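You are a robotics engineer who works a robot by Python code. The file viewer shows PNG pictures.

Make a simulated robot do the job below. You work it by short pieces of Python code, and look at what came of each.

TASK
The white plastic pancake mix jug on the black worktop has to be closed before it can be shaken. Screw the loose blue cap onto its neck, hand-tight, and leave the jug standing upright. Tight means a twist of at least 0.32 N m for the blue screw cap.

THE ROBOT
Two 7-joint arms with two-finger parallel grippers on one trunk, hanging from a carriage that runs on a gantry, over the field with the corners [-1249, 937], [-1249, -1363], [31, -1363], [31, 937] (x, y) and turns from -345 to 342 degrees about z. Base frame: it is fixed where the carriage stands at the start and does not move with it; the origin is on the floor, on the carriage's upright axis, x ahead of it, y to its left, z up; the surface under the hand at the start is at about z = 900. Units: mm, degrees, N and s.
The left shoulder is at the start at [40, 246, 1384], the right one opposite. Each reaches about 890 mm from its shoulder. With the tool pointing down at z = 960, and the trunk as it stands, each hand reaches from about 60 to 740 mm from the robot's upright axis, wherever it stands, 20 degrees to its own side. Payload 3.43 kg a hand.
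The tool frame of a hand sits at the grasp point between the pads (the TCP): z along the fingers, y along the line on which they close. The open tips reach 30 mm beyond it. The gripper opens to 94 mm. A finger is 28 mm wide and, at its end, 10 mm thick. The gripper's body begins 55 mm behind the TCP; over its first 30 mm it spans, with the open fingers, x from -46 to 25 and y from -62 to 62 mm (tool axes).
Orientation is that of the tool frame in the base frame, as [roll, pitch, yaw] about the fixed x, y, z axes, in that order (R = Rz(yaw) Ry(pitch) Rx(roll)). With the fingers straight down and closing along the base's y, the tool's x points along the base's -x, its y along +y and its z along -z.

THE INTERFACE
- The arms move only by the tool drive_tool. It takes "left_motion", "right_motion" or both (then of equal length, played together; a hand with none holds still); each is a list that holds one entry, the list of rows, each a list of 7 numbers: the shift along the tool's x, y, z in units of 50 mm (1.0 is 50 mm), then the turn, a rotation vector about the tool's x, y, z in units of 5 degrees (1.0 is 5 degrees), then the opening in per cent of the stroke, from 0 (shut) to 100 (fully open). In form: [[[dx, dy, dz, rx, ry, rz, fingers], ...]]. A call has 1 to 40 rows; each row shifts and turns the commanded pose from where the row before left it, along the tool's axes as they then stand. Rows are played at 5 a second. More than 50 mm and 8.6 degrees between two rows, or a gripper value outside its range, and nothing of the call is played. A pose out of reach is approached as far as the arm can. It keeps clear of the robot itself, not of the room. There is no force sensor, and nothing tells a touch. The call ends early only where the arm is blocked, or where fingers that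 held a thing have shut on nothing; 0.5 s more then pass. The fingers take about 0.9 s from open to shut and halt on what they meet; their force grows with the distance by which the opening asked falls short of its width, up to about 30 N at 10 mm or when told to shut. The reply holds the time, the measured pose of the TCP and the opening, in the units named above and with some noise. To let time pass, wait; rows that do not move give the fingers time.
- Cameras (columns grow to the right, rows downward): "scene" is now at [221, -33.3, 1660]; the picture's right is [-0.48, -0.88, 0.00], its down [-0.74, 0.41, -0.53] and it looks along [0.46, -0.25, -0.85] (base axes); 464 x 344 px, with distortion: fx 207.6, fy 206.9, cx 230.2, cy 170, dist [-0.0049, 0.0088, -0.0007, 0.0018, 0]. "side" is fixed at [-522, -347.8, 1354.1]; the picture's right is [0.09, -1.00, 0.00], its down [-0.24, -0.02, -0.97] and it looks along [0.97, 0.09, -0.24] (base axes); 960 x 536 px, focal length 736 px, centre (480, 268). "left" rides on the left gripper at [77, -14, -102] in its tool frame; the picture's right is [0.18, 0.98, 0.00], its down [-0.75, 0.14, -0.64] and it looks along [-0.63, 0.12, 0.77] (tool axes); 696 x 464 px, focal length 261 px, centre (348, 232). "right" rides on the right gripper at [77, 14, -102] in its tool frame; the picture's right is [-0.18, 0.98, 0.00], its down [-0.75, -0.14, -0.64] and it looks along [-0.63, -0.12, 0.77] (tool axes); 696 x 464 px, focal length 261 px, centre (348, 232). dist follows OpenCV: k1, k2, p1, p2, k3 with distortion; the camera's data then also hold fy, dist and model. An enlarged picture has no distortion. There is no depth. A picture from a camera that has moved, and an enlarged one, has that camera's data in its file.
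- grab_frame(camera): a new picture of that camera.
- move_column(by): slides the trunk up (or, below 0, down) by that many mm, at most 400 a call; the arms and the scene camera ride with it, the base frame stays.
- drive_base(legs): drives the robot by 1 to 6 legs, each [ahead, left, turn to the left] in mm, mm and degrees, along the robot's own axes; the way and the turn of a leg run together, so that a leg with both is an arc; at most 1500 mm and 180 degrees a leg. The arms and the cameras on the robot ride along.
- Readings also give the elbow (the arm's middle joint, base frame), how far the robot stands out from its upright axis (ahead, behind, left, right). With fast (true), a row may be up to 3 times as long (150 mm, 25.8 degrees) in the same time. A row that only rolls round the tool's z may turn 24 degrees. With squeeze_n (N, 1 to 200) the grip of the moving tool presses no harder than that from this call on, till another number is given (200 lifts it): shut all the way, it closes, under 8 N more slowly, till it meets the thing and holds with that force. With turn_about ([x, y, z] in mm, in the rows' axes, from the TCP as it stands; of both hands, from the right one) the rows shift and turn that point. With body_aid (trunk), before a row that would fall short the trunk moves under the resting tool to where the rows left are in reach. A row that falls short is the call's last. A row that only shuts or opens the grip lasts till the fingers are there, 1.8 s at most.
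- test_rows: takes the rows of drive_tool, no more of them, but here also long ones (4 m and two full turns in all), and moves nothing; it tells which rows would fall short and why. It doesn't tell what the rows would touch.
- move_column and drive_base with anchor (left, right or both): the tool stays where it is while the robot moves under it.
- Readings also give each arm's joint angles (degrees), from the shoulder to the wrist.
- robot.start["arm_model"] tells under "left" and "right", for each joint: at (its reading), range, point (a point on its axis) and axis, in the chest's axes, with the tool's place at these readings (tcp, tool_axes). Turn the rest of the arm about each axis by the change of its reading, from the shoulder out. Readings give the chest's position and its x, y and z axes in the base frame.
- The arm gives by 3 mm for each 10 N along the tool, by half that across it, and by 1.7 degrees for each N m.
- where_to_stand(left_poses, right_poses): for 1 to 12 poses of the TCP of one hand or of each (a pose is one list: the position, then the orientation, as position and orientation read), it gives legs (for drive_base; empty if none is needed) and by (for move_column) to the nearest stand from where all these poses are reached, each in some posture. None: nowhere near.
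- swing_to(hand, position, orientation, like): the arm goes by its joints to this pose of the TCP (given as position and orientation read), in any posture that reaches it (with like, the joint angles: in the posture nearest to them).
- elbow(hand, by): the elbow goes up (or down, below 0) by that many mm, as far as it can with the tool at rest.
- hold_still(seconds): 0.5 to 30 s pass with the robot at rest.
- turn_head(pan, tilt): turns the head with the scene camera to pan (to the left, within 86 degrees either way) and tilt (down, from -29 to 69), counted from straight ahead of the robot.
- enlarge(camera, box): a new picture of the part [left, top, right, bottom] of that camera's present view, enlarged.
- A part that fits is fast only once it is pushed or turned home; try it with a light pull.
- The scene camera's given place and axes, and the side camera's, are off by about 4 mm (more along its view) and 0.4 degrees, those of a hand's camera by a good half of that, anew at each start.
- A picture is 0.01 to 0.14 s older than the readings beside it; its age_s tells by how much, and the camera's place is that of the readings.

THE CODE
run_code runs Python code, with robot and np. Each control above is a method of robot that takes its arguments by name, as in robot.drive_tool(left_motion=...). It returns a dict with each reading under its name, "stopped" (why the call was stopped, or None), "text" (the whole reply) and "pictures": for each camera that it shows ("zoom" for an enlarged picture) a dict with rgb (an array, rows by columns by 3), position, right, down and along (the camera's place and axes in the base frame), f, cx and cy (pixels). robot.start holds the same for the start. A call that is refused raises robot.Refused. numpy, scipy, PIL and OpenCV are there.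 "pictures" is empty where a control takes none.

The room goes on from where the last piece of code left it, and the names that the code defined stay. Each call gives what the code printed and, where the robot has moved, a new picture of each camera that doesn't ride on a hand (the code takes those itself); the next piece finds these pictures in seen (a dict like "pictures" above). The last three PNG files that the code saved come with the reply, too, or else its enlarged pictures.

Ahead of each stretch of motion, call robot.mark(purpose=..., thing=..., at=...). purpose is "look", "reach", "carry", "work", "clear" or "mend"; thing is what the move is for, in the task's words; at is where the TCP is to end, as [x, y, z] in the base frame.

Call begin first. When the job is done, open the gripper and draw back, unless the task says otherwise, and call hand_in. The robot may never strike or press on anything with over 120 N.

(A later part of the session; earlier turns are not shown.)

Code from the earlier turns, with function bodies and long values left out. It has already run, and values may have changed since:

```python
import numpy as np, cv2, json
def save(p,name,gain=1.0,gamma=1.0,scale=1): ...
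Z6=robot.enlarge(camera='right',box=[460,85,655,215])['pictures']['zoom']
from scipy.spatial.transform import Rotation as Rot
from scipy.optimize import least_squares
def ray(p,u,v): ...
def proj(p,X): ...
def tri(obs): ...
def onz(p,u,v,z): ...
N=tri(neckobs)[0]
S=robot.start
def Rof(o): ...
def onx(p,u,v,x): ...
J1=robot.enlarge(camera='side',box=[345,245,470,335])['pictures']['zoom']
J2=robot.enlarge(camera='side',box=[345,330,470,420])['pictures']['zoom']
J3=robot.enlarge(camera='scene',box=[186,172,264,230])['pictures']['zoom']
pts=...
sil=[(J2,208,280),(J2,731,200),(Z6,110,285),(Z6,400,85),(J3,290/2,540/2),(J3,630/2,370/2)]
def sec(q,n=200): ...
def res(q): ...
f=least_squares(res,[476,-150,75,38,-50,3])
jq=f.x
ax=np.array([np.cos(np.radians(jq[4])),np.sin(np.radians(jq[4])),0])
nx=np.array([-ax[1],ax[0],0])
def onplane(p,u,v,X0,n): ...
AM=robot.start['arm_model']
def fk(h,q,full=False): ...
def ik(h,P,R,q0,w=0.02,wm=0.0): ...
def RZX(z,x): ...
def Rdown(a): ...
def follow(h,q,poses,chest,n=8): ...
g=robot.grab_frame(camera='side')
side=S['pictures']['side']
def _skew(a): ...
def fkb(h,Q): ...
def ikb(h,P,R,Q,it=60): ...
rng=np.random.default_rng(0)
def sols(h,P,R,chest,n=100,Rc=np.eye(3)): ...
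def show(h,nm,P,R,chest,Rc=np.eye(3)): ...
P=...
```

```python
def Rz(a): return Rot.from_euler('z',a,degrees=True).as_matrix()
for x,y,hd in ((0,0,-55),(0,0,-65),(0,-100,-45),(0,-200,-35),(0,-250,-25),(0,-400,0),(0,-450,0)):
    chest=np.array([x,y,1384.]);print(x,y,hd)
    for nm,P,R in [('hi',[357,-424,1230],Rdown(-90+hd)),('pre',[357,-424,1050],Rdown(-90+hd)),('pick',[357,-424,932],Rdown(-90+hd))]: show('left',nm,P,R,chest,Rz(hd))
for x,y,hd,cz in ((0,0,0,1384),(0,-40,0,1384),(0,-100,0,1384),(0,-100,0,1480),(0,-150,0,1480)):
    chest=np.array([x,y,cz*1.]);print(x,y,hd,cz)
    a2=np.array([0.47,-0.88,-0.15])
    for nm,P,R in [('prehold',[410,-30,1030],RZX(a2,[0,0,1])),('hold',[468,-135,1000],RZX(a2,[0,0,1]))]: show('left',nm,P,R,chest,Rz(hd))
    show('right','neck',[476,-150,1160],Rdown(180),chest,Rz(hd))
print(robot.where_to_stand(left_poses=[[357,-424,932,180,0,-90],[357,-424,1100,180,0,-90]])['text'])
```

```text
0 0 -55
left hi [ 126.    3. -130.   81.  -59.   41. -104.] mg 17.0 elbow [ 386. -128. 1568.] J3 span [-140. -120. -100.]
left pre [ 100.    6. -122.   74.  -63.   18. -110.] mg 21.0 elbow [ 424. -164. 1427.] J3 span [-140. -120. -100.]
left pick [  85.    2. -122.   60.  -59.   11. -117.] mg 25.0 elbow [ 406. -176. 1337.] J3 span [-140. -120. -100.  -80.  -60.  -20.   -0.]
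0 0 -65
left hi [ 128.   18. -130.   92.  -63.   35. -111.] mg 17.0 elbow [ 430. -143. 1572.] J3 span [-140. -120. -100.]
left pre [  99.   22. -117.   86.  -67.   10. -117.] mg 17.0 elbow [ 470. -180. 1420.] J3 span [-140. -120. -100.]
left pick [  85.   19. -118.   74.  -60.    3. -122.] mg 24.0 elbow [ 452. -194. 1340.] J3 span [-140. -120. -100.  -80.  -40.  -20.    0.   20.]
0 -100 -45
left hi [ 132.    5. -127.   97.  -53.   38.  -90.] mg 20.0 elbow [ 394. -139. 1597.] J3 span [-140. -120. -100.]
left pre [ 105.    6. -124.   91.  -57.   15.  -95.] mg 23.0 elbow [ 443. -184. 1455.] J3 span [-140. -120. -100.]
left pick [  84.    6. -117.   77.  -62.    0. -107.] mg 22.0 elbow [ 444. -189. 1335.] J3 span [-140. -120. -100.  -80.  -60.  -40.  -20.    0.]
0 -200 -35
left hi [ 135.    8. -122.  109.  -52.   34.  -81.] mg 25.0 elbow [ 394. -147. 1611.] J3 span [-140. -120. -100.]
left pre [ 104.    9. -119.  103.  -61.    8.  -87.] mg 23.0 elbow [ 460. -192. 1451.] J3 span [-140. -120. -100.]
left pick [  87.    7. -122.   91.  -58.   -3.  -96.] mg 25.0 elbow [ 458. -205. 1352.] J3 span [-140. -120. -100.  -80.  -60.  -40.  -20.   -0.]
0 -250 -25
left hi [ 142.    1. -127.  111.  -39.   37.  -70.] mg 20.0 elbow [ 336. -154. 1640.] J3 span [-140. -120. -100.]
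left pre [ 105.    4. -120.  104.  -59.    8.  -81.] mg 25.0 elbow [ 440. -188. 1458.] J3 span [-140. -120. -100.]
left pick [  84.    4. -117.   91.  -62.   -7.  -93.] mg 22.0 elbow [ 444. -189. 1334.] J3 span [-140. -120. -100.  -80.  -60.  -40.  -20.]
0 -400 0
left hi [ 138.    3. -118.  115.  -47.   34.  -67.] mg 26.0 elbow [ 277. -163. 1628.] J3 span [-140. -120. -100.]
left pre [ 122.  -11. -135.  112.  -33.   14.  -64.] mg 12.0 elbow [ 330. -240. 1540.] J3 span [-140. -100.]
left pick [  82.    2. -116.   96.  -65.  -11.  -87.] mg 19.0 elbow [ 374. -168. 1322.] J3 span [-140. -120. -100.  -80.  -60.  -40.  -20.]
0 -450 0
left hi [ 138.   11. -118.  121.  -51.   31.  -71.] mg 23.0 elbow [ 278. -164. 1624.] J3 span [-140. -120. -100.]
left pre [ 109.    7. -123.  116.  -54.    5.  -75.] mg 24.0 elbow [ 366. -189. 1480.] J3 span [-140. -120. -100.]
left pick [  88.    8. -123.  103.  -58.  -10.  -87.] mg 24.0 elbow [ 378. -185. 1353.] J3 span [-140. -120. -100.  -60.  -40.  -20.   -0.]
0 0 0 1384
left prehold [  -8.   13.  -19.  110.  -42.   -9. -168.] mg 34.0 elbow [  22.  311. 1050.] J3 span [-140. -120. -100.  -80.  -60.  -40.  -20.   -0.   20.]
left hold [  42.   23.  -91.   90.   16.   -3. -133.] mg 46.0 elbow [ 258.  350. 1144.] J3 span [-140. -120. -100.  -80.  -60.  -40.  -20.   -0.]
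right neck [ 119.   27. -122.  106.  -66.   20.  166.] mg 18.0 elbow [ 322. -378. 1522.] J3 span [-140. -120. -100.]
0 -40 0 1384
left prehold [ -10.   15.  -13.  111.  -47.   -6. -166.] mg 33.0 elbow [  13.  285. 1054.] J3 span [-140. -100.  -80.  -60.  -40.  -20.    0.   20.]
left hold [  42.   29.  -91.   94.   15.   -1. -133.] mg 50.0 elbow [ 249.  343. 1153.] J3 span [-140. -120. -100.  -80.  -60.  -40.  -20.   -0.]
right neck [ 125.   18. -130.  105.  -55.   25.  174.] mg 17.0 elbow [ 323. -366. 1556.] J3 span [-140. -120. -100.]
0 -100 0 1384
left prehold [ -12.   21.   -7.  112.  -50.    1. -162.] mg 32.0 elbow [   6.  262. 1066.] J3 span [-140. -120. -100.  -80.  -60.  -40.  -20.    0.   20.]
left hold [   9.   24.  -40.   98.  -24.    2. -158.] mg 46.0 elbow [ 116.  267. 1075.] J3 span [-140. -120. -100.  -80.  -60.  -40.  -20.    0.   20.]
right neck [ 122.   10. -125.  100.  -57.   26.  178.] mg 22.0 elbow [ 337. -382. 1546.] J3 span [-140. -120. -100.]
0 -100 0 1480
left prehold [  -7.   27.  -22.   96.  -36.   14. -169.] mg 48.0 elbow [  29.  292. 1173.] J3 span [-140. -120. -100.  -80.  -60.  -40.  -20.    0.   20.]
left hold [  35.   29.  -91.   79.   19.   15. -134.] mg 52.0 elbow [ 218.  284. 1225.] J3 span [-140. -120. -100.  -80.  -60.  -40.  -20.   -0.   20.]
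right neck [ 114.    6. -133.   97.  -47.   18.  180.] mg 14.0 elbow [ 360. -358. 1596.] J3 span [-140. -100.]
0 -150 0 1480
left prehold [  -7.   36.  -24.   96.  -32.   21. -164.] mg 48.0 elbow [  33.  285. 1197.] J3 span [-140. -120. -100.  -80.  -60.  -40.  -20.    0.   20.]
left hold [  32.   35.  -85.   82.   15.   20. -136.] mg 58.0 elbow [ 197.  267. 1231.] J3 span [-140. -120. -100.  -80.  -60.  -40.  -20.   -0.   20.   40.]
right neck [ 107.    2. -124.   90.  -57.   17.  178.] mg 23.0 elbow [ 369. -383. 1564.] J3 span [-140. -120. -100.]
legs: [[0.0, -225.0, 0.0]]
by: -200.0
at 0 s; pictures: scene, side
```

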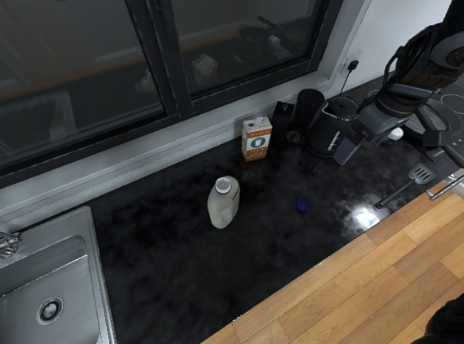

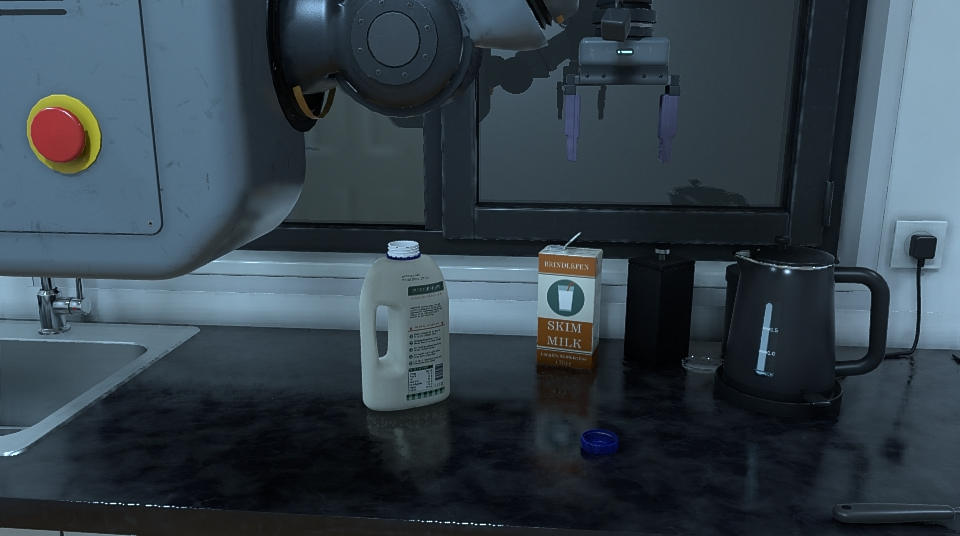

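```python
def rows_from(P0,R0,poses):
    rows=[];P,R=np.array(P0,float),R0
    for Pn,Rn,g in poses:
        rows.append([*(R.T@(np.array(Pn)-P)/50),*(np.degrees(Rot.from_matrix(R.T@Rn).as_rotvec())/5),float(g)])
        P,R=np.array(Pn,float),Rn
    return [[[float(x) for x in r] for r in rows]]
PL,RL=np.array(S['left_position']),Rof(S['left_orientation'])
PR,RR_=np.array(S['right_position']),Rof(S['right_orientation'])
print('back edge',onz(side,250,325,900),onz(side,500,335,900))
sc=S['pictures']['scene'];lf=S['pictures']['left']
print('window corner',tri([(side,478,203),(sc,192,96)]),tri([(side,780,208),(sc,307,55)]))
print('tap base',tri([(side,52,330),(lf,418,173)]))
for nm,path in [('down',[([552,49,1000],Rdown(180),70),([552,49,932],Rdown(180),70)]),
                ('down2',[([502,235,1000],Rdown(180),70),([502,235,932],Rdown(180),70)]),
                ('down2+ho',[([502,235,932],Rdown(180),70),([502,235,1000],Rdown(180),70),([420,25,1200],RZX([0,-1,0],[-1,0,0]),70)]),
                ('ho',[([420,25,1200],RZX([0,-1,0],[-1,0,0]),70)])]:
    r=robot.test_rows(left_motion=rows_from(PL,RL,path));print(nm,r['text'])
r=robot.test_rows(right_motion=rows_from(PR,RR_,[([380,-300,1250],RZX([0,1,-1],[0,-1,-1]),70),([420,-25,1200],RZX([0,1,0],[1,0,0]),70)]));print(r)
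```

```text
back edge [812.34 227.08 900.  ] [ 796.41 -266.73  900.  ]
window corner (array([ 865.01, -219.52, 1140.5 ]), [0.8, 0.8]) (array([ 875.28, -782.29, 1139.41]), [3.2, 3.2])
tap base (array([714.08, 571.34, 912.  ]), [1.3, 1.3])
down left hand would fall short: row 1, 2 (row 1: the arm would meet the robot's body; short by 329.0 mm and 0.0 degrees; another posture of the arm reaches the last pose; with body_aid the robot looks for a place from which the rows are in reach)
down2 left hand would fall short: row 1, 2 (row 1: joint 2, 3 at its end (1 is at the shoulder); short by 86.0 mm and 0.0 degrees; another posture of the arm reaches the last pose; with body_aid the robot looks for a place from which the rows are in reach)
down2+ho left hand would fall short: row 1, 2, 3 (row 1: joint 2, 3 at its end (1 is at the shoulder); short by 81.0 mm and 0.0 degrees; another posture of the arm reaches the last pose; with body_aid the robot looks for a place from which the rows are in reach)
ho left hand would fall short: row 1 (row 1: joint 3, 5 at its end (1 is at the shoulder); short by 204.0 mm and 46.0 degrees; another posture of the arm reaches the last pose; with body_aid the robot looks for a place from which the rows are in reach)
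{'stopped': None, 'text': 'right hand would fall short: row 2 (row 2: joint 1, 2 at its end (1 is at the shoulder); short by 22.0 mm and 7.0 degrees; another posture of the arm reaches the last pose; with body_aid the robot looks for a place from which the rows are in reach)', 'right hand would fall short': 'row 2 (row 2: joint 1, 2 at its end (1 is at the shoulder); short by 22.0 mm and 7.0 degrees; another posture of the arm reaches the last pose; with body_aid the robot looks for a place from which the rows are in reach)', 'pictures': {}}
at 0 s; pictures: scene, side
```

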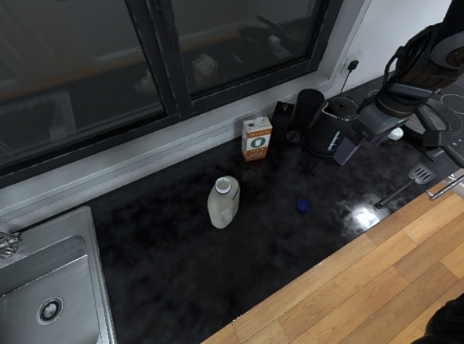

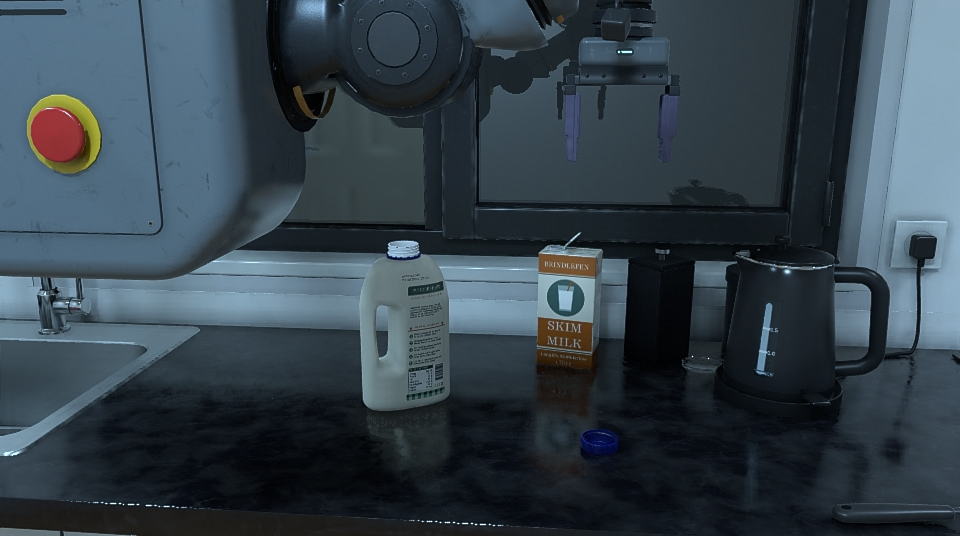

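```python
def swingdev(h,q0,q1,n=25):
    Q=q0+(q1-q0)*np.linspace(0,1,n)[:,None];p,R,pts,_=fkb(h,Q)
    d=p[-1]-p[0];s=np.clip((p-p[0])@d/(d@d),0,1)
    return np.linalg.norm(p-p[0]-s[:,None]*d,axis=1).max(),min(p[0,2],p[-1,2])-p[:,2].min(),p,pts
qL=np.array(AM['left']['at']);qR=np.array(AM['right']['at']);ch=np.array([0,0,1384.])
for P in ([552,49,1230],[552,49,1030],[535,144,1230],[535,144,1030],[502,235,1030],[357,100,1030]):
    Q,mg,pts=sols('left',P,Rdown(180),ch,n=400)
    print(P)
    for b in range(-140,150,40):
        k=np.where(abs(Q[:,2]-b)<=20)[0]
        if len(k):
            i=k[0];dv,sk,_,_=swingdev('left',qL,Q[i]);print('   ',Q[i].round(0),mg[i].round(0),pts[i,3].round(0),round(dv),round(sk))
```

```text
[552, 49, 1230]
    [ 123.    5. -125.   79.  -65.   38.  162.] 19.0 [ 334.  249. 1555.] 893 0
    [ 119.    6. -119.   77.  -72.   34.  158.] 12.0 [ 343.  257. 1538.] 880 0
[552, 49, 1030]
    [ 100.    4. -127.   74.  -58.   20.  162.] 20.0 [ 378.  244. 1427.] 820 0
    [  94.    7. -116.   71.  -67.   12.  156.] 17.0 [ 380.  258. 1397.] 788 0
    [  30.  -11.  -19.   81.    1. -112.   20.] 3.0 [ 230.  174. 1111.] 282 0
[535, 144, 1230]
    [ 127.   19. -127.   91.  -65.   34.  158.] 19.0 [ 314.  333. 1565.] 899 0
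    [ 121.   22. -119.   90.  -74.   29.  155.] 10.0 [ 325.  346. 1541.] 883 0
[535, 144, 1030]
    [ 100.   20. -123.   86.  -61.   12.  155.] 23.0 [ 365.  339. 1424.] 813 0
    [  93.   23. -112.   83.  -70.    5.  151.] 14.0 [ 363.  352. 1392.] 783 0
[502, 235, 1030]
    [ 102.   35. -125.   97.  -62.    7.  150.] 22.0 [ 328.  422. 1428.] 825 0
    [  99.   37. -119.   96.  -66.    4.  148.] 18.0 [ 326.  429. 1412.] 813 0
[357, 100, 1030]
    [ 103.   22. -122.  121.  -60.   -3. -175.] 23.0 [ 360.  346. 1440.] 846 0
    [ 101.   23. -120.  121.  -63.   -4. -176.] 21.0 [ 360.  353. 1428.] 838 0
at 0 s; pictures: none, as the robot has not moved
```

```python
def rpy(R): return [float(x) for x in Rot.from_matrix(R).as_euler('xyz',degrees=True)]
def fl(v): return [float(x) for x in v]
last=dict(S)
def upd(r,pr=True):
    last.update({k:v for k,v in r.items() if k!='pictures'})
    if pr: print(r['text'])
    return r
T=[480,100,1250]
Q,mg,pts=sols('left',T,Rdown(-90),ch,n=300);print(Q[0],mg[0],pts[0,3])
robot.mark(purpose='reach',thing='blue cap',at=T)
try:
    upd(robot.swing_to(hand='left',position=T,orientation=rpy(Rdown(-90)),like=fl(Q[0])))
except robot.Refused as e: print('refused',e)
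```

```text
[ 133.4    17.11 -125.93  102.57  -60.55   35.71  -98.4 ] 21.0686381510056 [ 293.28  321.65 1598.31]
refused it found no way there; nothing moved
at 0 s; pictures: scene, side
```

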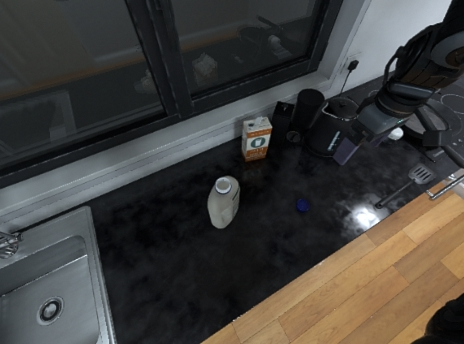

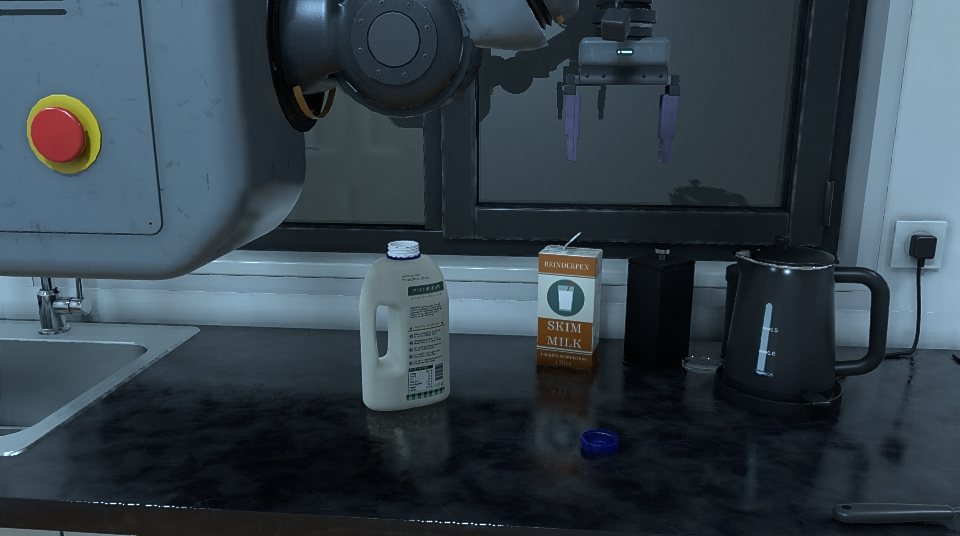

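```python
from scipy.optimize import minimize
rgL=np.array(AM['left']['range'])
def cost1(x,J3max):
    q1=np.r_[x,-120];dv,sk,p,pts=swingdev('left',qL,q1,15);p=p+ch;pts=pts+ch
    L=np.linalg.norm(np.diff(p,axis=0),axis=1).sum()+np.linalg.norm(p[-1]-[546,97,1100])
    h=lambda v:max(0,v)
    return L+10*(h(dv-185)+h(sk-40)+h(p[:,0].max()-750)+h(1230-p[-1,2])+h(p[:,1].max()-520))+50*h(x[2]-J3max)
for J3max in (0,-30,-60,-90):
    best=[]
    for k in range(6):
        x0=rng.uniform([0,-15,-100,40,-60,-60],[90,40,0,120,60,60])
        f=minimize(cost1,x0,args=(J3max,),method='SLSQP',bounds=[(a+6,b-6) for a,b in rgL[:6]],options=dict(maxiter=60));best.append((f.fun,f.x))
    best.sort(key=lambda t:t[0])
    for c,x in best[:2]:
        q1=np.r_[x,-120];dv,sk,p,pts=swingdev('left',qL,q1,15)
        print(J3max,round(c),x.round(0),round(dv),round(sk),(p[-1]+ch).round(0),fk('left',q1)[1][:,2],'elb',(pts[-1,3]+ch).round(0),'mid',(p[7]+ch).round(0))
```

```text
0 825 [ 57. -17.  -0.  18.  78.  47.] 159 0 [ 712.  261. 1230.] [0.49 0.67 0.56] elb [ 329.  147. 1234.] mid [ 598.  510. 1422.]
0 833 [ 57. -17.  -0.  16.  78.  54.] 160 0 [ 707.  243. 1230.] [0.5  0.58 0.65] elb [ 328.  147. 1232.] mid [ 596.  507. 1429.]
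-30 1067 [ 59. -17. -30.  10.  78.  19.] 196 0 [ 744.  204. 1230.] [0.66 0.56 0.5 ] elb [ 328.  132. 1243.] mid [ 635.  485. 1494.]
-30 1076 [ 59. -17. -30.  10.  78.  19.] 196 0 [ 743.  202. 1230.] [0.67 0.55 0.5 ] elb [ 328.  132. 1243.] mid [ 635.  485. 1495.]
-60 1753 [ 55. -17. -60.   8.  78.  15.] 235 0 [ 731.   94. 1230.] [0.73 0.18 0.66] elb [ 308.  121. 1216.] mid [ 635.  459. 1562.]
-60 1775 [ 54. -17. -60.  12.  78.  11.] 234 0 [ 730.   86. 1232.] [0.74 0.23 0.63] elb [ 306.  121. 1213.] mid [ 631.  465. 1559.]
-90 2919 [ -2. -17. -90.  86.  78.  42.] 243 0 [ 251. -182. 1230.] [ 0.75 -0.    0.66] elb [  31.  117. 1069.] mid [ 483.  468. 1505.]
-90 2920 [-17. -17. -90. 138.  78. 102.] 280 40 [  81.  134. 1387.] [-0.09  0.9   0.42] elb [ -51.  117. 1083.] mid [ 292.  413. 1504.]
at 0 s; pictures: none, as the robot has not moved
```

```python
import time
def dirv(az,el): return np.array([np.cos(np.radians(az))*np.cos(np.radians(el)),np.sin(np.radians(az))*np.cos(np.radians(el)),np.sin(np.radians(el))])
def Rtilt(z,yaw):
    z=np.array(z,float);z/=np.linalg.norm(z);a=np.cross([0,0,-1],z);n=np.linalg.norm(a)
    return (Rot.from_rotvec(a/n*np.arctan2(n,-z[2])).as_matrix() if n>1e-9 else np.eye(3))@Rdown(yaw)
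t0=time.time()
for P,az,el in [([600,350,1200],0,0),([600,350,1200],0,-30),([550,350,1100],0,-20),([500,400,1050],0,-40),([500,250,1200],-40,0),([600,300,1300],0,20),([480,400,1150],20,0)]:
    path=[(P,Rtilt(dirv(az,el),180),70),([480,100,1230],Rtilt(dirv(-60,-20),180),70),([546,97,1100],Rdown(180),70),([546,97,932],Rdown(180),70)]
    print(P,az,el,robot.test_rows(left_motion=rows_from(PL,RL,path))['text'][:200])
print(time.time()-t0)
```

```text
[600, 350, 1200] 0 0 left hand would fall short: row 1, 2, 3, 4 (row 1: the arm would meet the robot's body; short by 126.0 mm and 64.0 degrees; another posture of the arm reaches the last pose; with body_aid the robot lo
[600, 350, 1200] 0 -30 left hand would fall short: row 1, 2, 3, 4 (row 1: the arm would meet the robot's body; short by 90.0 mm and 31.0 degrees; another posture of the arm reaches the last pose; with body_aid the robot loo
[550, 350, 1100] 0 -20 left hand would fall short: row 1, 2, 3, 4 (row 1: the arm would meet the robot's body; short by 187.0 mm and 50.0 degrees; another posture of the arm reaches the last pose; with body_aid the robot lo
[500, 400, 1050] 0 -40 left hand would fall short: row 1, 2, 3, 4 (row 1: the arm would meet the robot's body; short by 197.0 mm and 31.0 degrees; another posture of the arm reaches the last pose; with body_aid the robot lo
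[500, 250, 1200] -40 0 left hand would fall short: row 1, 2, 3, 4 (row 1: joint 5, 7 at its end (1 is at the shoulder); short by 121.0 mm and 52.0 degrees; another posture of the arm reaches the last pose; with body_aid the
[600, 300, 1300] 0 20 left hand would fall short: row 1, 2, 3, 4 (row 1: the arm would meet the robot's body; short by 88.0 mm and 84.0 degrees; another posture of the arm reaches the last pose; with body_aid the robot loo
[480, 400, 1150] 20 0 left hand would fall short: row 1, 2, 3, 4 (row 1: the arm would meet the robot's body; short by 189.0 mm and 76.0 degrees; another posture of the arm reaches the last pose; with body_aid the robot lo
3.924427032470703
at 0 s; pictures: scene, side
```

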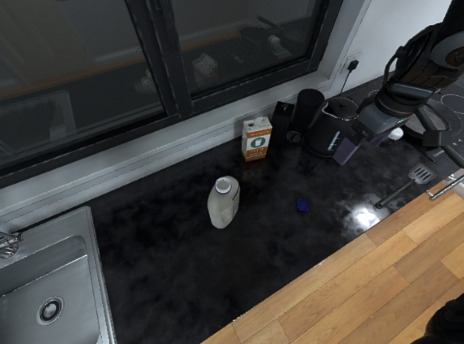

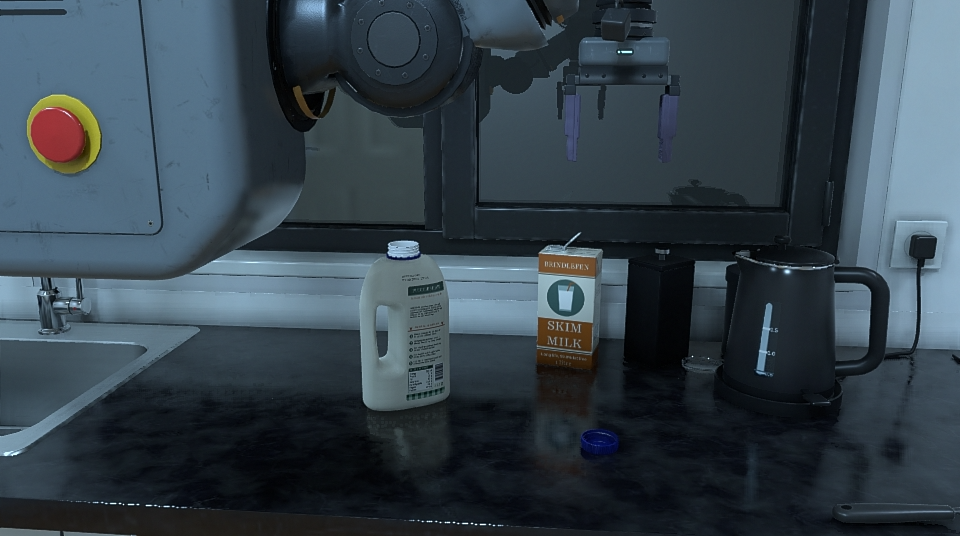

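```python
def optpath(h,q0,Pend,n=14,J3end=-60,zend=None,wrot=150,Qi=None):
    rg=np.array(AM[h]['range']).copy();lo=rg[:,0]+10;hi=rg[:,1]-10;lo[1]=-6;lo[3]=30;lo[6]=-168;hi[6]=-140
    def r(x):
        Q=np.vstack([q0,x.reshape(n,7)]);p,R,pts,_=fkb(h,Q);p=p+ch
        dp=np.diff(p,axis=0);dr=Rot.from_matrix(R[1:]@R[:-1].transpose(0,2,1)).as_rotvec()
        H=lambda v:np.maximum(0,v)
        return np.r_[dp.ravel(),wrot*dr.ravel(),1.5*np.diff(Q,axis=0).ravel(),3*np.diff(Q,2,axis=0).ravel(),10*(p[-1]-Pend),20*(Q[-1,2]-J3end),5*H(p[:,0]-720),5*H(1150-p[:,2]),5*H(p[:,1]-450)]
    if Qi is None:
        qm=np.array([40,0,0,75,0,-30,-160.]);qe=np.array([50,10,J3end,80,-20,-30,-150.])
        Qi=np.vstack([np.linspace(q0,qm,n-4)[1:],np.linspace(qm,qe,6)[1:]])
    f=least_squares(r,np.clip(Qi,lo+.1,hi-.1).ravel(),bounds=(np.tile(lo,n),np.tile(hi,n)),max_nfev=60)
    return np.vstack([q0,f.x.reshape(n,7)])
QP=optpath('left',qL,np.array([546,97,1240.]),J3end=-100)
p,R,pts,_=fkb('left',QP)
for i in range(len(QP)): print(QP[i].round(0),(p[i]+ch).round(0),R[i][:,2],R[i][:,0],(pts[i,3]+ch).round(0))
print('rot',np.degrees(Rot.from_matrix(R[1:]@R[:-1].transpose(0,2,1)).magnitude()).sum())
path=[(p[i]+ch,R[i],75) for i in range(1,len(QP))]
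print(robot.test_rows(left_motion=rows_from(PL,RL,path+[([546,97,1100],Rdown(-90),70),([546,97,932],Rdown(-90),70)]))['text'])
```

```text
[ 134.  -11.  121.   75.   84.   46. -144.] [ 541.  374. 1364.] [ 0.  0. -1.] [-1.  0. -0.] [ 294.  205. 1607.]
[ 128.   -6.  122.   70.   74.   36. -154.] [ 599.  411. 1325.] [ 0.17 -0.02 -0.99] [-0.98  0.06 -0.17] [ 316.  237. 1582.]
[ 120.   -5.  117.   65.   73.   23. -161.] [ 642.  427. 1292.] [ 0.29 -0.01 -0.96] [-0.94  0.2  -0.29] [ 340.  242. 1544.]
[ 111.   -6.  106.   60.   74.    6. -165.] [ 678.  440. 1261.] [ 0.41  0.01 -0.91] [-0.86  0.35 -0.38] [ 361.  241. 1496.]
[ 100.   -6.   92.   55.   74.  -14. -168.] [ 707.  450. 1232.] [ 0.51  0.01 -0.86] [-0.74  0.51 -0.44] [ 376.  242. 1440.]
[  88.   -6.   74.   53.   74.  -36. -168.] [ 721.  451. 1208.] [ 0.57 -0.01 -0.82] [-0.61  0.66 -0.44] [ 380.  241. 1381.]
[  76.   -6.   52.   56.   74.  -55. -167.] [ 722.  443. 1197.] [ 0.59 -0.01 -0.8 ] [-0.47  0.8  -0.36] [ 374.  235. 1322.]
[  65.   -6.   30.   62.   74.  -70. -165.] [ 720.  406. 1200.] [ 0.6   0.01 -0.8 ] [-0.32  0.92 -0.23] [ 359.  228. 1266.]
[  56.   -2.    9.   71.   74.  -82. -162.] [ 711.  364. 1207.] [ 0.61  0.05 -0.79] [-0.17  0.98 -0.07] [ 337.  240. 1218.]
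[  49.    5.  -10.   80.   74.  -91. -158.] [ 695.  318. 1214.] [ 0.62  0.1  -0.78] [-0.01  0.99  0.12] [ 316.  270. 1186.]
[  47.   13.  -29.   89.   74.  -97. -154.] [ 673.  271. 1220.] [ 0.65  0.15 -0.75] [0.13 0.94 0.31] [ 303.  310. 1178.]
[  50.   21.  -47.   97.   74. -101. -150.] [ 646.  224. 1226.] [ 0.69  0.19 -0.7 ] [0.26 0.83 0.49] [ 302.  348. 1192.]
[  57.   27.  -64.  105.   74. -104. -147.] [ 617.  179. 1231.] [ 0.74  0.2  -0.64] [0.37 0.68 0.64] [ 310.  376. 1223.]
[  66.   30.  -82.  112.   74. -105. -143.] [ 583.  136. 1236.] [ 0.8   0.17 -0.57] [0.43 0.49 0.76] [ 325.  389. 1265.]
[  78.   30. -100.  120.   74. -105. -140.] [ 546.   97. 1240.] [ 0.86  0.12 -0.5 ] [0.45 0.28 0.84] [ 342.  387. 1316.]
rot 180.12099595246536
left hand would fall short: row 9, 15, 16 (row 9: joint 5, 7 at its end (1 is at the shoulder); short by 11.0 mm and 3.0 degrees; another posture of the arm reaches the last pose; with body_aid the robot looks for a place from which the rows are in reach)
at 0 s; pictures: scene, side
```

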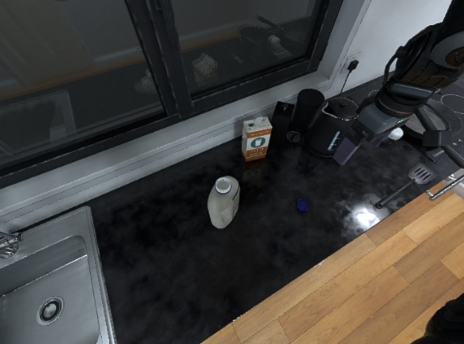

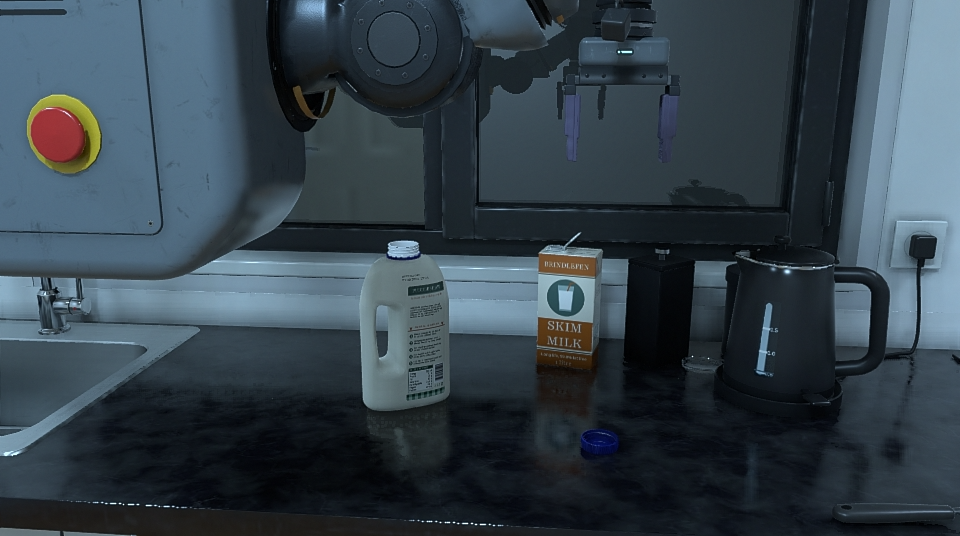

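```python
def optpath2(q0,Pend,Rend,n=20,wrot=120,j5=55,wq=3):
    h='left';rg=np.array(AM[h]['range']).copy();lo=rg[:,0]+10;hi=rg[:,1]-6;lo[1]=-10;lo[3]=30;lo[6]=-168;hi[6]=-100;lo[5]=-90
    def r(x):
        Q=np.vstack([q0,x.reshape(n,7)]);p,R,pts,_=fkb(h,Q);p=p+ch
        dp=np.diff(p,axis=0);dr=Rot.from_matrix(R[1:]@R[:-1].transpose(0,2,1)).as_rotvec()
        H=lambda v:np.maximum(0,v)
        return np.r_[2*dp.ravel(),wrot*dr.ravel(),wq*np.diff(Q,axis=0).ravel(),4*np.diff(Q,2,axis=0).ravel(),10*(p[-1]-Pend),3000*Rot.from_matrix(R[-1].T@Rend).as_rotvec(),5*H(p[:,0]-715),5*H(1215-p[:,2]),5*H(p[:,1]-400),3*H(Q[5:,4]-j5),1.0*(Q[3:-3,6]+163)]
    qm=np.array([50,-5,0,75,30,-60,-160.]);qe=np.array([125,10,-125,85,-60,35,-130.])
    Qi=np.vstack([np.linspace(q0,qm,10)[1:],np.linspace(qm,qe,n-8)[1:]])
    f=least_squares(r,np.clip(Qi,lo+.1,hi-.1).ravel(),bounds=(np.tile(lo,n),np.tile(hi,n)),max_nfev=80)
    return np.vstack([q0,f.x.reshape(n,7)])
QP=optpath2(qL,np.array([546,97,1230.]),Rdown(-110))
p,R,pts,_=fkb('left',QP)
for i in range(len(QP)): print(QP[i].round(0),(p[i]+ch).round(0),R[i][:,2],R[i][:,0],(pts[i,3]+ch).round(0),(p[i]+ch+R[i]@[100,-14,-110]).round(0))
print('rot',np.degrees(Rot.from_matrix(R[1:]@R[:-1].transpose(0,2,1)).magnitude()).sum())
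path=[(p[i]+ch,R[i],75) for i in range(1,len(QP))]
print(robot.test_rows(left_motion=rows_from(PL,RL,path+[([546,97,1100],Rdown(-90),70),([546,97,932],Rdown(-90),70),([500,97,1230],Rdown(-90),70),([380,25,1280],RZX([0,-1,0],[0,0,1]),70)]))['text'])
```

```text
[ 134.  -11.  121.   75.   84.   46. -144.] [ 541.  374. 1364.] [ 0.  0. -1.] [-1.  0. -0.] [ 294.  205. 1607.] [ 441.  360. 1474.]
[ 130.  -10.  119.   77.   78.   28. -151.] [ 590.  386. 1337.] [ 0.25 -0.1  -0.96] [-0.97 -0.02 -0.24] [ 308.  214. 1591.] [ 466.  381. 1420.]
[ 124.  -10.  114.   77.   77.    7. -157.] [ 632.  392. 1313.] [ 0.45 -0.17 -0.88] [-0.89  0.01 -0.46] [ 329.  216. 1561.] [ 492.  397. 1366.]
[ 115.  -10.  108.   75.   78.  -15. -162.] [ 671.  398. 1290.] [ 0.63 -0.22 -0.74] [-0.75  0.06 -0.65] [ 352.  217. 1516.] [ 524.  414. 1308.]
[ 103.  -10.   99.   72.   78.  -38. -165.] [ 704.  401. 1268.] [ 0.76 -0.27 -0.59] [-0.57  0.14 -0.81] [ 371.  218. 1458.] [ 559.  432. 1253.]
[  91.  -10.   85.   69.   77.  -62. -167.] [ 718.  403. 1251.] [ 0.82 -0.32 -0.47] [-0.39  0.29 -0.88] [ 379.  218. 1391.] [ 583.  455. 1213.]
[  78.  -10.   67.   69.   71.  -79. -168.] [ 720.  401. 1240.] [ 0.81 -0.37 -0.45] [-0.2   0.55 -0.81] [ 374.  216. 1326.] [ 602.  485. 1203.]
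[  67.  -10.   49.   73.   60.  -88. -167.] [ 717.  385. 1236.] [ 0.76 -0.36 -0.55] [-0.03  0.82 -0.57] [ 359.  210. 1271.] [ 622.  500. 1231.]
[  57.   -9.   31.   78.   48.  -90. -165.] [ 715.  363. 1234.] [ 0.71 -0.25 -0.66] [ 0.16  0.97 -0.2 ] [ 339.  212. 1225.] [ 644.  487. 1277.]
[  49.   -4.   15.   83.   35.  -89. -163.] [ 714.  340. 1233.] [ 0.68 -0.09 -0.73] [0.34 0.92 0.21] [ 315.  229. 1185.] [ 664.  447. 1325.]
[  42.    3.    1.   89.   21.  -86. -160.] [ 712.  315. 1232.] [ 0.71  0.08 -0.7 ] [0.49 0.67 0.56] [ 291.  263. 1155.] [ 676.  384. 1360.]
[  38.   12.  -11.   94.    8.  -81. -158.] [ 709.  290. 1231.] [ 0.77  0.19 -0.61] [0.56 0.28 0.78] [ 269.  313. 1142.] [ 675.  311. 1375.]
[  38.   24.  -23.   98.   -5.  -73. -155.] [ 703.  265. 1229.] [ 0.85  0.19 -0.49] [ 0.52 -0.17  0.84] [ 255.  371. 1152.] [ 661.  241. 1370.]
[  41.   34.  -33.  101.  -18.  -64. -152.] [ 696.  240. 1226.] [ 0.91  0.09 -0.41] [ 0.39 -0.54  0.74] [ 251.  423. 1184.] [ 637.  187. 1353.]
[  49.   43.  -44.  103.  -31.  -53. -149.] [ 684.  216. 1224.] [ 0.91 -0.07 -0.41] [ 0.2  -0.79  0.58] [ 255.  461. 1230.] [ 610.  152. 1337.]
[  61.   48.  -55.  103.  -43.  -40. -146.] [ 668.  193. 1222.] [ 0.84 -0.22 -0.5 ] [ 0.01 -0.9   0.43] [ 265.  479. 1280.] [ 584.  132. 1330.]
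[  74.   48.  -67.  102.  -53.  -26. -144.] [ 648.  172. 1221.] [ 0.71 -0.33 -0.63] [-0.15 -0.94  0.32] [ 281.  480. 1329.] [ 565.  117. 1332.]
[  88.   45.  -79.   98.  -61.  -12. -142.] [ 626.  152. 1222.] [ 0.53 -0.36 -0.76] [-0.25 -0.93  0.26] [ 302.  464. 1380.] [ 553.   98. 1340.]
[ 100.   38.  -92.   93.  -67.    2. -139.] [ 601.  133. 1223.] [ 0.34 -0.31 -0.89] [-0.31 -0.93  0.2 ] [ 322.  430. 1435.] [ 544.   71. 1347.]
[ 111.   28. -105.   88.  -72.   16. -136.] [ 574.  114. 1225.] [ 0.16 -0.19 -0.97] [-0.34 -0.93  0.12] [ 336.  377. 1490.] [ 536.   37. 1347.]
[ 120.   15. -118.   83.  -74.   31. -134.] [ 547.   98. 1229.] [ 0. -0. -1.] [-0.34 -0.94  0.  ] [ 338.  304. 1537.] [ 525.   -1. 1340.]
rot 382.52613432293504
every row is in reach
at 0 s; pictures: scene, side
```

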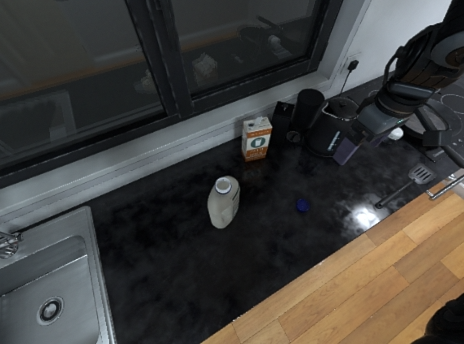

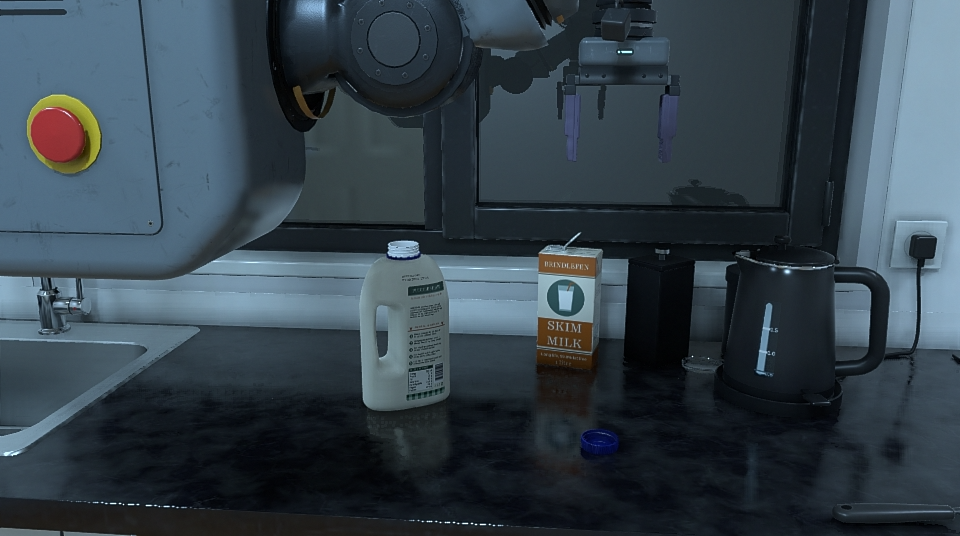

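```python
from scipy.interpolate import PchipInterpolator,CubicSpline
from scipy.spatial.transform import RotationSpline,Slerp
def resample(way,n=None,vmax=35,wmax=7.5,ramp=(3,4),smoothrot=False):
    P=np.array([w[0] for w in way],float);Rr=Rot.from_matrix(np.array([w[1] for w in way]));g=np.array([w[2] for w in way],float)
    d=np.maximum(np.maximum(np.linalg.norm(np.diff(P,axis=0),axis=1)/vmax,np.degrees((Rr[1:]*Rr[:-1].inv()).magnitude())/wmax),1e-3)
    s=np.r_[0,np.cumsum(d)]
    if n is None: n=int(np.ceil(s[-1]+sum(ramp)/2))
    k=np.arange(n)+0.5;v=np.minimum(1,np.minimum(k/max(ramp[0],1e-6),(n-k)/max(ramp[1],1e-6)));u=np.clip(np.cumsum(v)/v.sum()*s[-1],0,s[-1])
    PP=PchipInterpolator(s,P)(u);RR=(RotationSpline(s,Rr) if smoothrot else Slerp(s,Rr))(u).as_matrix();gg=np.interp(u,s,g)
    return [(PP[i],RR[i],gg[i]) for i in range(n)]
def mk(way,**k):
    rows=rows_from(way[0][0],way[0][1],resample(way,**k));a=np.array(rows[0])
    print(len(a),'rows; max',(np.linalg.norm(a[:,:3],axis=1)*50).max().round(1),'mm',(np.linalg.norm(a[:,3:6],axis=1)*5).max().round(1),'deg')
    return rows
way=[(p[i]+ch,Rot.from_matrix(R[i]).as_matrix(),100-25*i/20) for i in range(len(QP))]
rowsA=mk(way,n=40,vmax=40,wmax=11,smoothrot=True)
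print(robot.test_rows(left_motion=rowsA)['text'])
T1=robot.enlarge(camera='side',box=[0,265,140,345])['pictures']['zoom']
T2=robot.enlarge(camera='left',box=[380,100,620,260])['pictures']['zoom']
print(T1['f'],T2['f'])
```

```text
40 rows; max 37.1 mm 10.6 deg
every row is in reach
4933.4 756.8
at 0 s; pictures: scene, side, 039_zoom.png, 040_zoom.png
```

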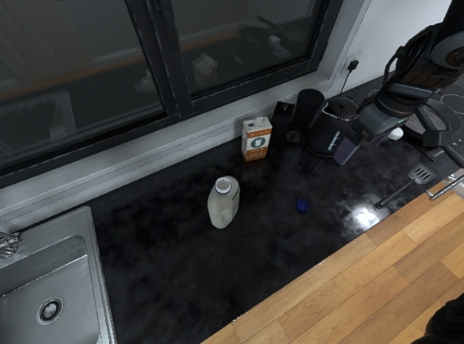

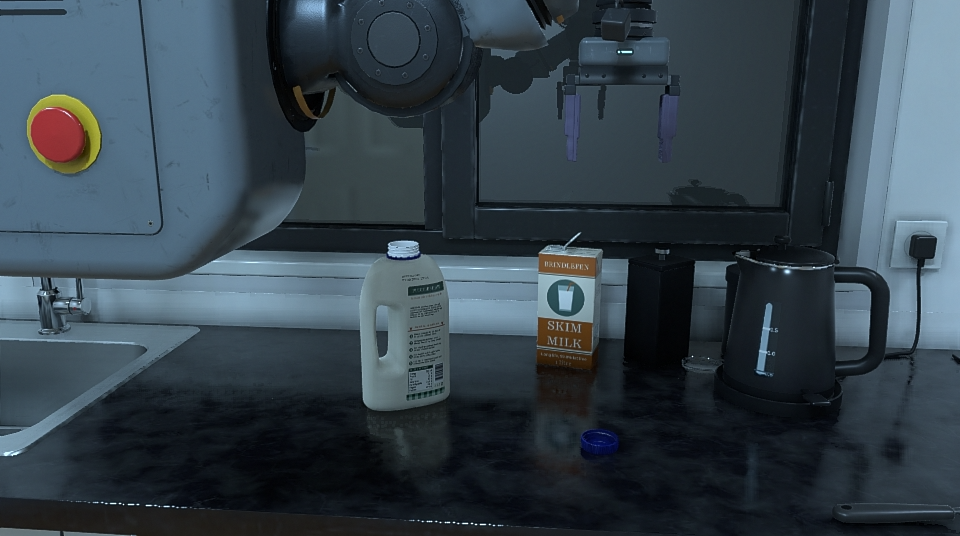

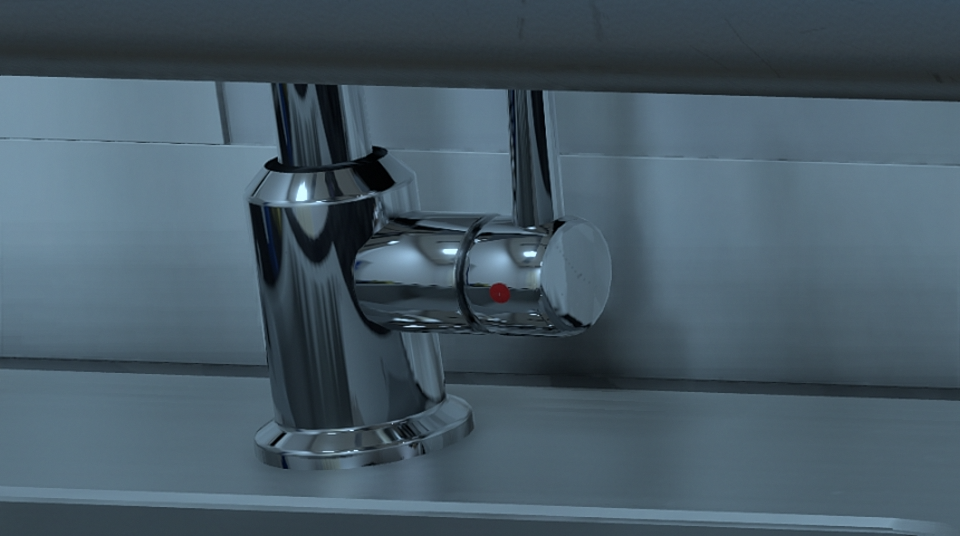

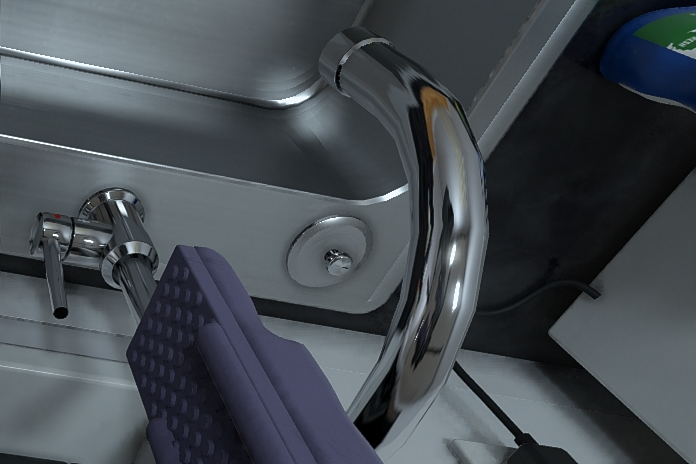

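```python
tap=np.array([[620+93*np.cos(t),571,1162+93*np.sin(t)] for t in np.linspace(0,np.pi,30)]+[[714,571,z] for z in range(900,1170,20)])
dt=lambda X: round(np.linalg.norm(tap-X,axis=1).min())
for i in range(2,12): print(i,'J5',(pts[i,4]+ch).round(0),dt(pts[i,4]+ch),'wrist',(pts[i,5]+ch).round(0),dt(pts[i,5]+ch),'cam',dt(p[i]+ch+R[i]@[90,-14,-115]),'fingers',dt(p[i]+ch+R[i]@[0,60,-55]),dt(p[i]+ch+R[i]@[0,-60,-55]))
```

```text
2 J5 [ 503.  441. 1543.] 332 wrist [ 546.  424. 1480.] 276 cam 230 fingers 148 256
3 J5 [ 517.  448. 1501.] 289 wrist [ 552.  439. 1432.] 227 cam 180 fingers 125 235
4 J5 [ 536.  450. 1455.] 244 wrist [ 559.  452. 1380.] 179 cam 142 fingers 113 218
5 J5 [ 551.  444. 1415.] 211 wrist [ 562.  464. 1340.] 142 cam 119 fingers 109 205
6 J5 [ 560.  423. 1387.] 204 wrist [ 565.  471. 1326.] 128 cam 97 fingers 120 195
7 J5 [ 561.  383. 1374.] 227 wrist [ 573.  453. 1340.] 149 cam 79 fingers 159 195
8 J5 [ 555.  337. 1361.] 261 wrist [ 581.  411. 1360.] 194 cam 97 fingers 211 198
9 J5 [ 543.  298. 1341.] 292 wrist [ 584.  357. 1371.] 245 cam 153 fingers 264 204
10 J5 [ 524.  271. 1317.] 313 wrist [ 578.  301. 1366.] 294 cam 222 fingers 311 216
11 J5 [ 504.  261. 1295.] 322 wrist [ 562.  255. 1346.] 332 cam 290 fingers 349 234
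at 0 s; pictures: none, as the robot has not moved
```

```python
robot.mark(purpose='reach',thing='blue cap',at=[546,97,1230])
r=upd(robot.drive_tool(left_motion=rowsA,fast=True))
print(r['pictures'].keys())
```

```text
t: 8.5
left_position: [547.1, 97.8, 1229.8]
left_orientation: [-179.8, -0.2, -109.9]
left_finger_gap: 72.2
left_joint angles: [113.3, 16.4, -107.5, 80.6, -83.1, 23.7, -137.7]
left_elbow: [347.8, 309.8, 1510.0]
right_position: [340.4, -430.3, 1299.6]
right_orientation: [180.0, 0.0, -180.0]
right_finger_gap: 93.7
right_joint angles: [1.7, 120.8, 12.6, 122.7, -83.5, 33.2, 127.7]
right_elbow: [65.4, -534.0, 1564.6]
left joints allow a turn about the tool's z of: [50.0, -310.0]
trunk travel left (down, up): [-537.0, 244.0]
robot x, y, heading: [-1.7, 1.4, 0.3]
stands out: [600.0, 94.0, 391.0, 618.0]
chest position: [0.3, -0.2, 1384.7]
chest axes: [[1.0, 0.0, -0.0001], [0.0, 1.0, 0.0001], [0.0001, -0.0001, 1.0]]
head pan, tilt: [-28.7, 58.1]
dict_keys([])
at 8 s; pictures: scene, side
```

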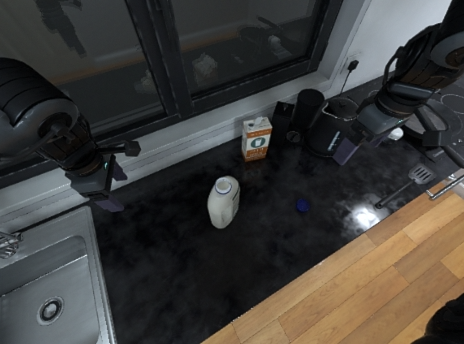

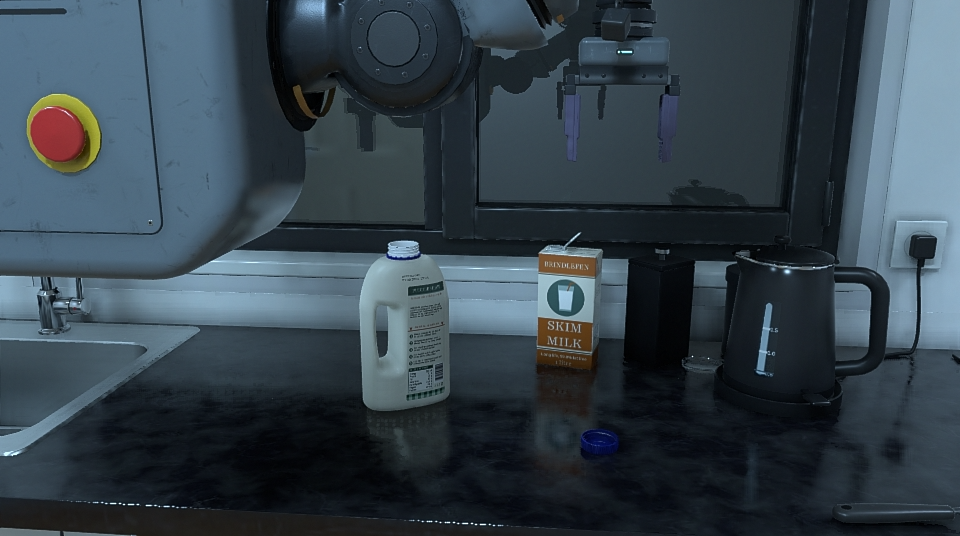

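```python
def sim(h,q,poses,chest,Rc=np.eye(3)):
    rg=np.array(AM[h]['range']);q=np.array(q,float);out=[]
    for P,R,_ in poses:
        P=Rc.T@(np.array(P)-chest);R=Rc.T@R
        for it in range(6):
            p,RR,pts,axs=fkb(h,q[None]);e=np.r_[P-p[0],200*Rot.from_matrix(R@RR[0].T).as_rotvec()]
            J=np.concatenate([np.cross(axs[0],p[0]-pts[0]),200*axs[0]],1).T;free=np.ones(7)
            for k in range(3):
                Jf=J*free;dq=np.degrees(Jf.T@np.linalg.solve(Jf@Jf.T+50*np.eye(6),e))
                bad=((q+dq<rg[:,0])&(q<=rg[:,0]+1))|((q+dq>rg[:,1])&(q>=rg[:,1]-1))
                if not bad.any(): break
                free[bad]=0
            q=np.clip(q+dq,rg[:,0]+.5,rg[:,1]-.5)
        out.append((q.copy(),pts[0]@Rc.T+chest,np.linalg.norm(e)))
    return out
def cur(h): return np.array(last[h+'_position'],float),Rof(last[h+'_orientation'])
def segd(X,a,b):
    s=np.clip((X-a)@(b-a)/((b-a)@(b-a)),0,1);return np.linalg.norm(a+s*(b-a)-X)
print(sim('left',qL,resample(way,n=40,vmax=40,wmax=11,smoothrot=True),ch)[-1][0])
P0,R0=cur('left')
for hd,y in ((-50,0),(-55,0),(-60,0),(-70,0),(-45,-100),(-35,-150)):
    c=Rz(-hd)@[357,-424-y,932]
    o=sim('left',last['left_joint angles'],resample([(P0,R0,0),(c+[0,0,120],Rdown(-100),0),(c,Rdown(-100),0)]),ch)
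    q,pt,e=o[-1];pt=pt@Rz(hd).T+[0,y,0]
    print(hd,y,q.round(0),pt[3].round(0),pt[4].round(0),round(e,1),segd(N,pt[1],pt[3]),segd(N,pt[3],pt[4]))
```

```text
[ 113.13   16.45 -107.02   80.49  -83.5    23.39 -137.92]
-50 0 [  82.   -6. -120.   50.  -62.   12. -129.] [ 378. -164. 1323.] [ 342. -418. 1199.] 0.0 208.99967726406248 201.65429588013598
-55 0 [  83.    3. -119.   59.  -61.    8. -129.] [ 408. -173. 1330.] [ 347. -419. 1199.] 0.0 204.22362636860043 197.32692640958277
-60 0 [  84.   11. -118.   67.  -61.    6. -131.] [ 432. -183. 1335.] [ 350. -420. 1200.] 0.0 204.44022253899587 197.3949027958021
-70 0 [  86.   26. -119.   80.  -59.    1. -134.] [ 470. -206. 1345.] [ 356. -423. 1200.] 0.0 213.80423939783262 205.68703981275283
-45 -100 [  84.    6. -117.   77.  -62.    0. -117.] [ 444. -188. 1334.] [ 357. -424. 1200.] 0.0 201.08289975061825 194.76107812964167
-35 -150 [  83.    1. -117.   78.  -63.   -1. -111.] [ 435. -183. 1331.] [ 359. -425. 1200.] 0.0 199.69985272437413 193.58692586356224
at 8 s; pictures: none, as the robot has not moved
```

```python
robot.mark(purpose='reach',thing='blue cap',at=fl(Rz(-55)@P0))
r=upd(robot.drive_base(legs=[[0,0,-55]]))
L1=robot.grab_frame(camera='left')['pictures']['left'];save(L1,'l.png',gamma=0.7)
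def zoomat(cam,X,wpx,p=None):
    if p is None: p=robot.grab_frame(camera=cam)['pictures'][cam]
    u,v=proj(p,X)[0];H,W=p['rgb'].shape[:2];hp=wpx*H/W
    l=float(np.clip(u-wpx/2,0,W-wpx));t=float(np.clip(v-hp/2,0,H-hp))
    return robot.enlarge(camera=cam,box=[int(l),int(t),int(l+wpx),int(t+hp)])['pictures']['zoom']
J4=zoomat('scene',N-[0,0,110],110);save(J4,'j4.png',gamma=0.6,scale=2)
```

```text
t: 11.4
left_position: [394.6, -390.4, 1229.8]
left_orientation: [-179.7, -0.2, -164.7]
left_finger_gap: 72.2
left_joint angles: [113.3, 16.4, -107.4, 80.5, -83.2, 23.6, -137.7]
left_elbow: [456.7, -106.4, 1507.8]
right_position: [-154.6, -527.1, 1298.8]
right_orientation: [180.0, -0.1, 125.2]
right_finger_gap: 93.7
right_joint angles: [1.7, 120.8, 12.6, 122.7, -83.5, 33.2, 127.7]
right_elbow: [-396.8, -359.8, 1562.6]
trunk travel left (down, up): [-538.0, 243.0]
robot x, y, heading: [-0.8, -2.0, -55.2]
stands out: [600.0, 94.0, 391.0, 618.0]
chest position: [0.5, -0.3, 1384.7]
chest axes: [[0.5766, -0.817, 0.0], [0.817, 0.5766, 0.0001], [-0.0001, 0.0, 1.0]]
head pan, tilt: [-28.7, 58.1]
at 11 s; pictures: scene, side, l.png, j4.png
```

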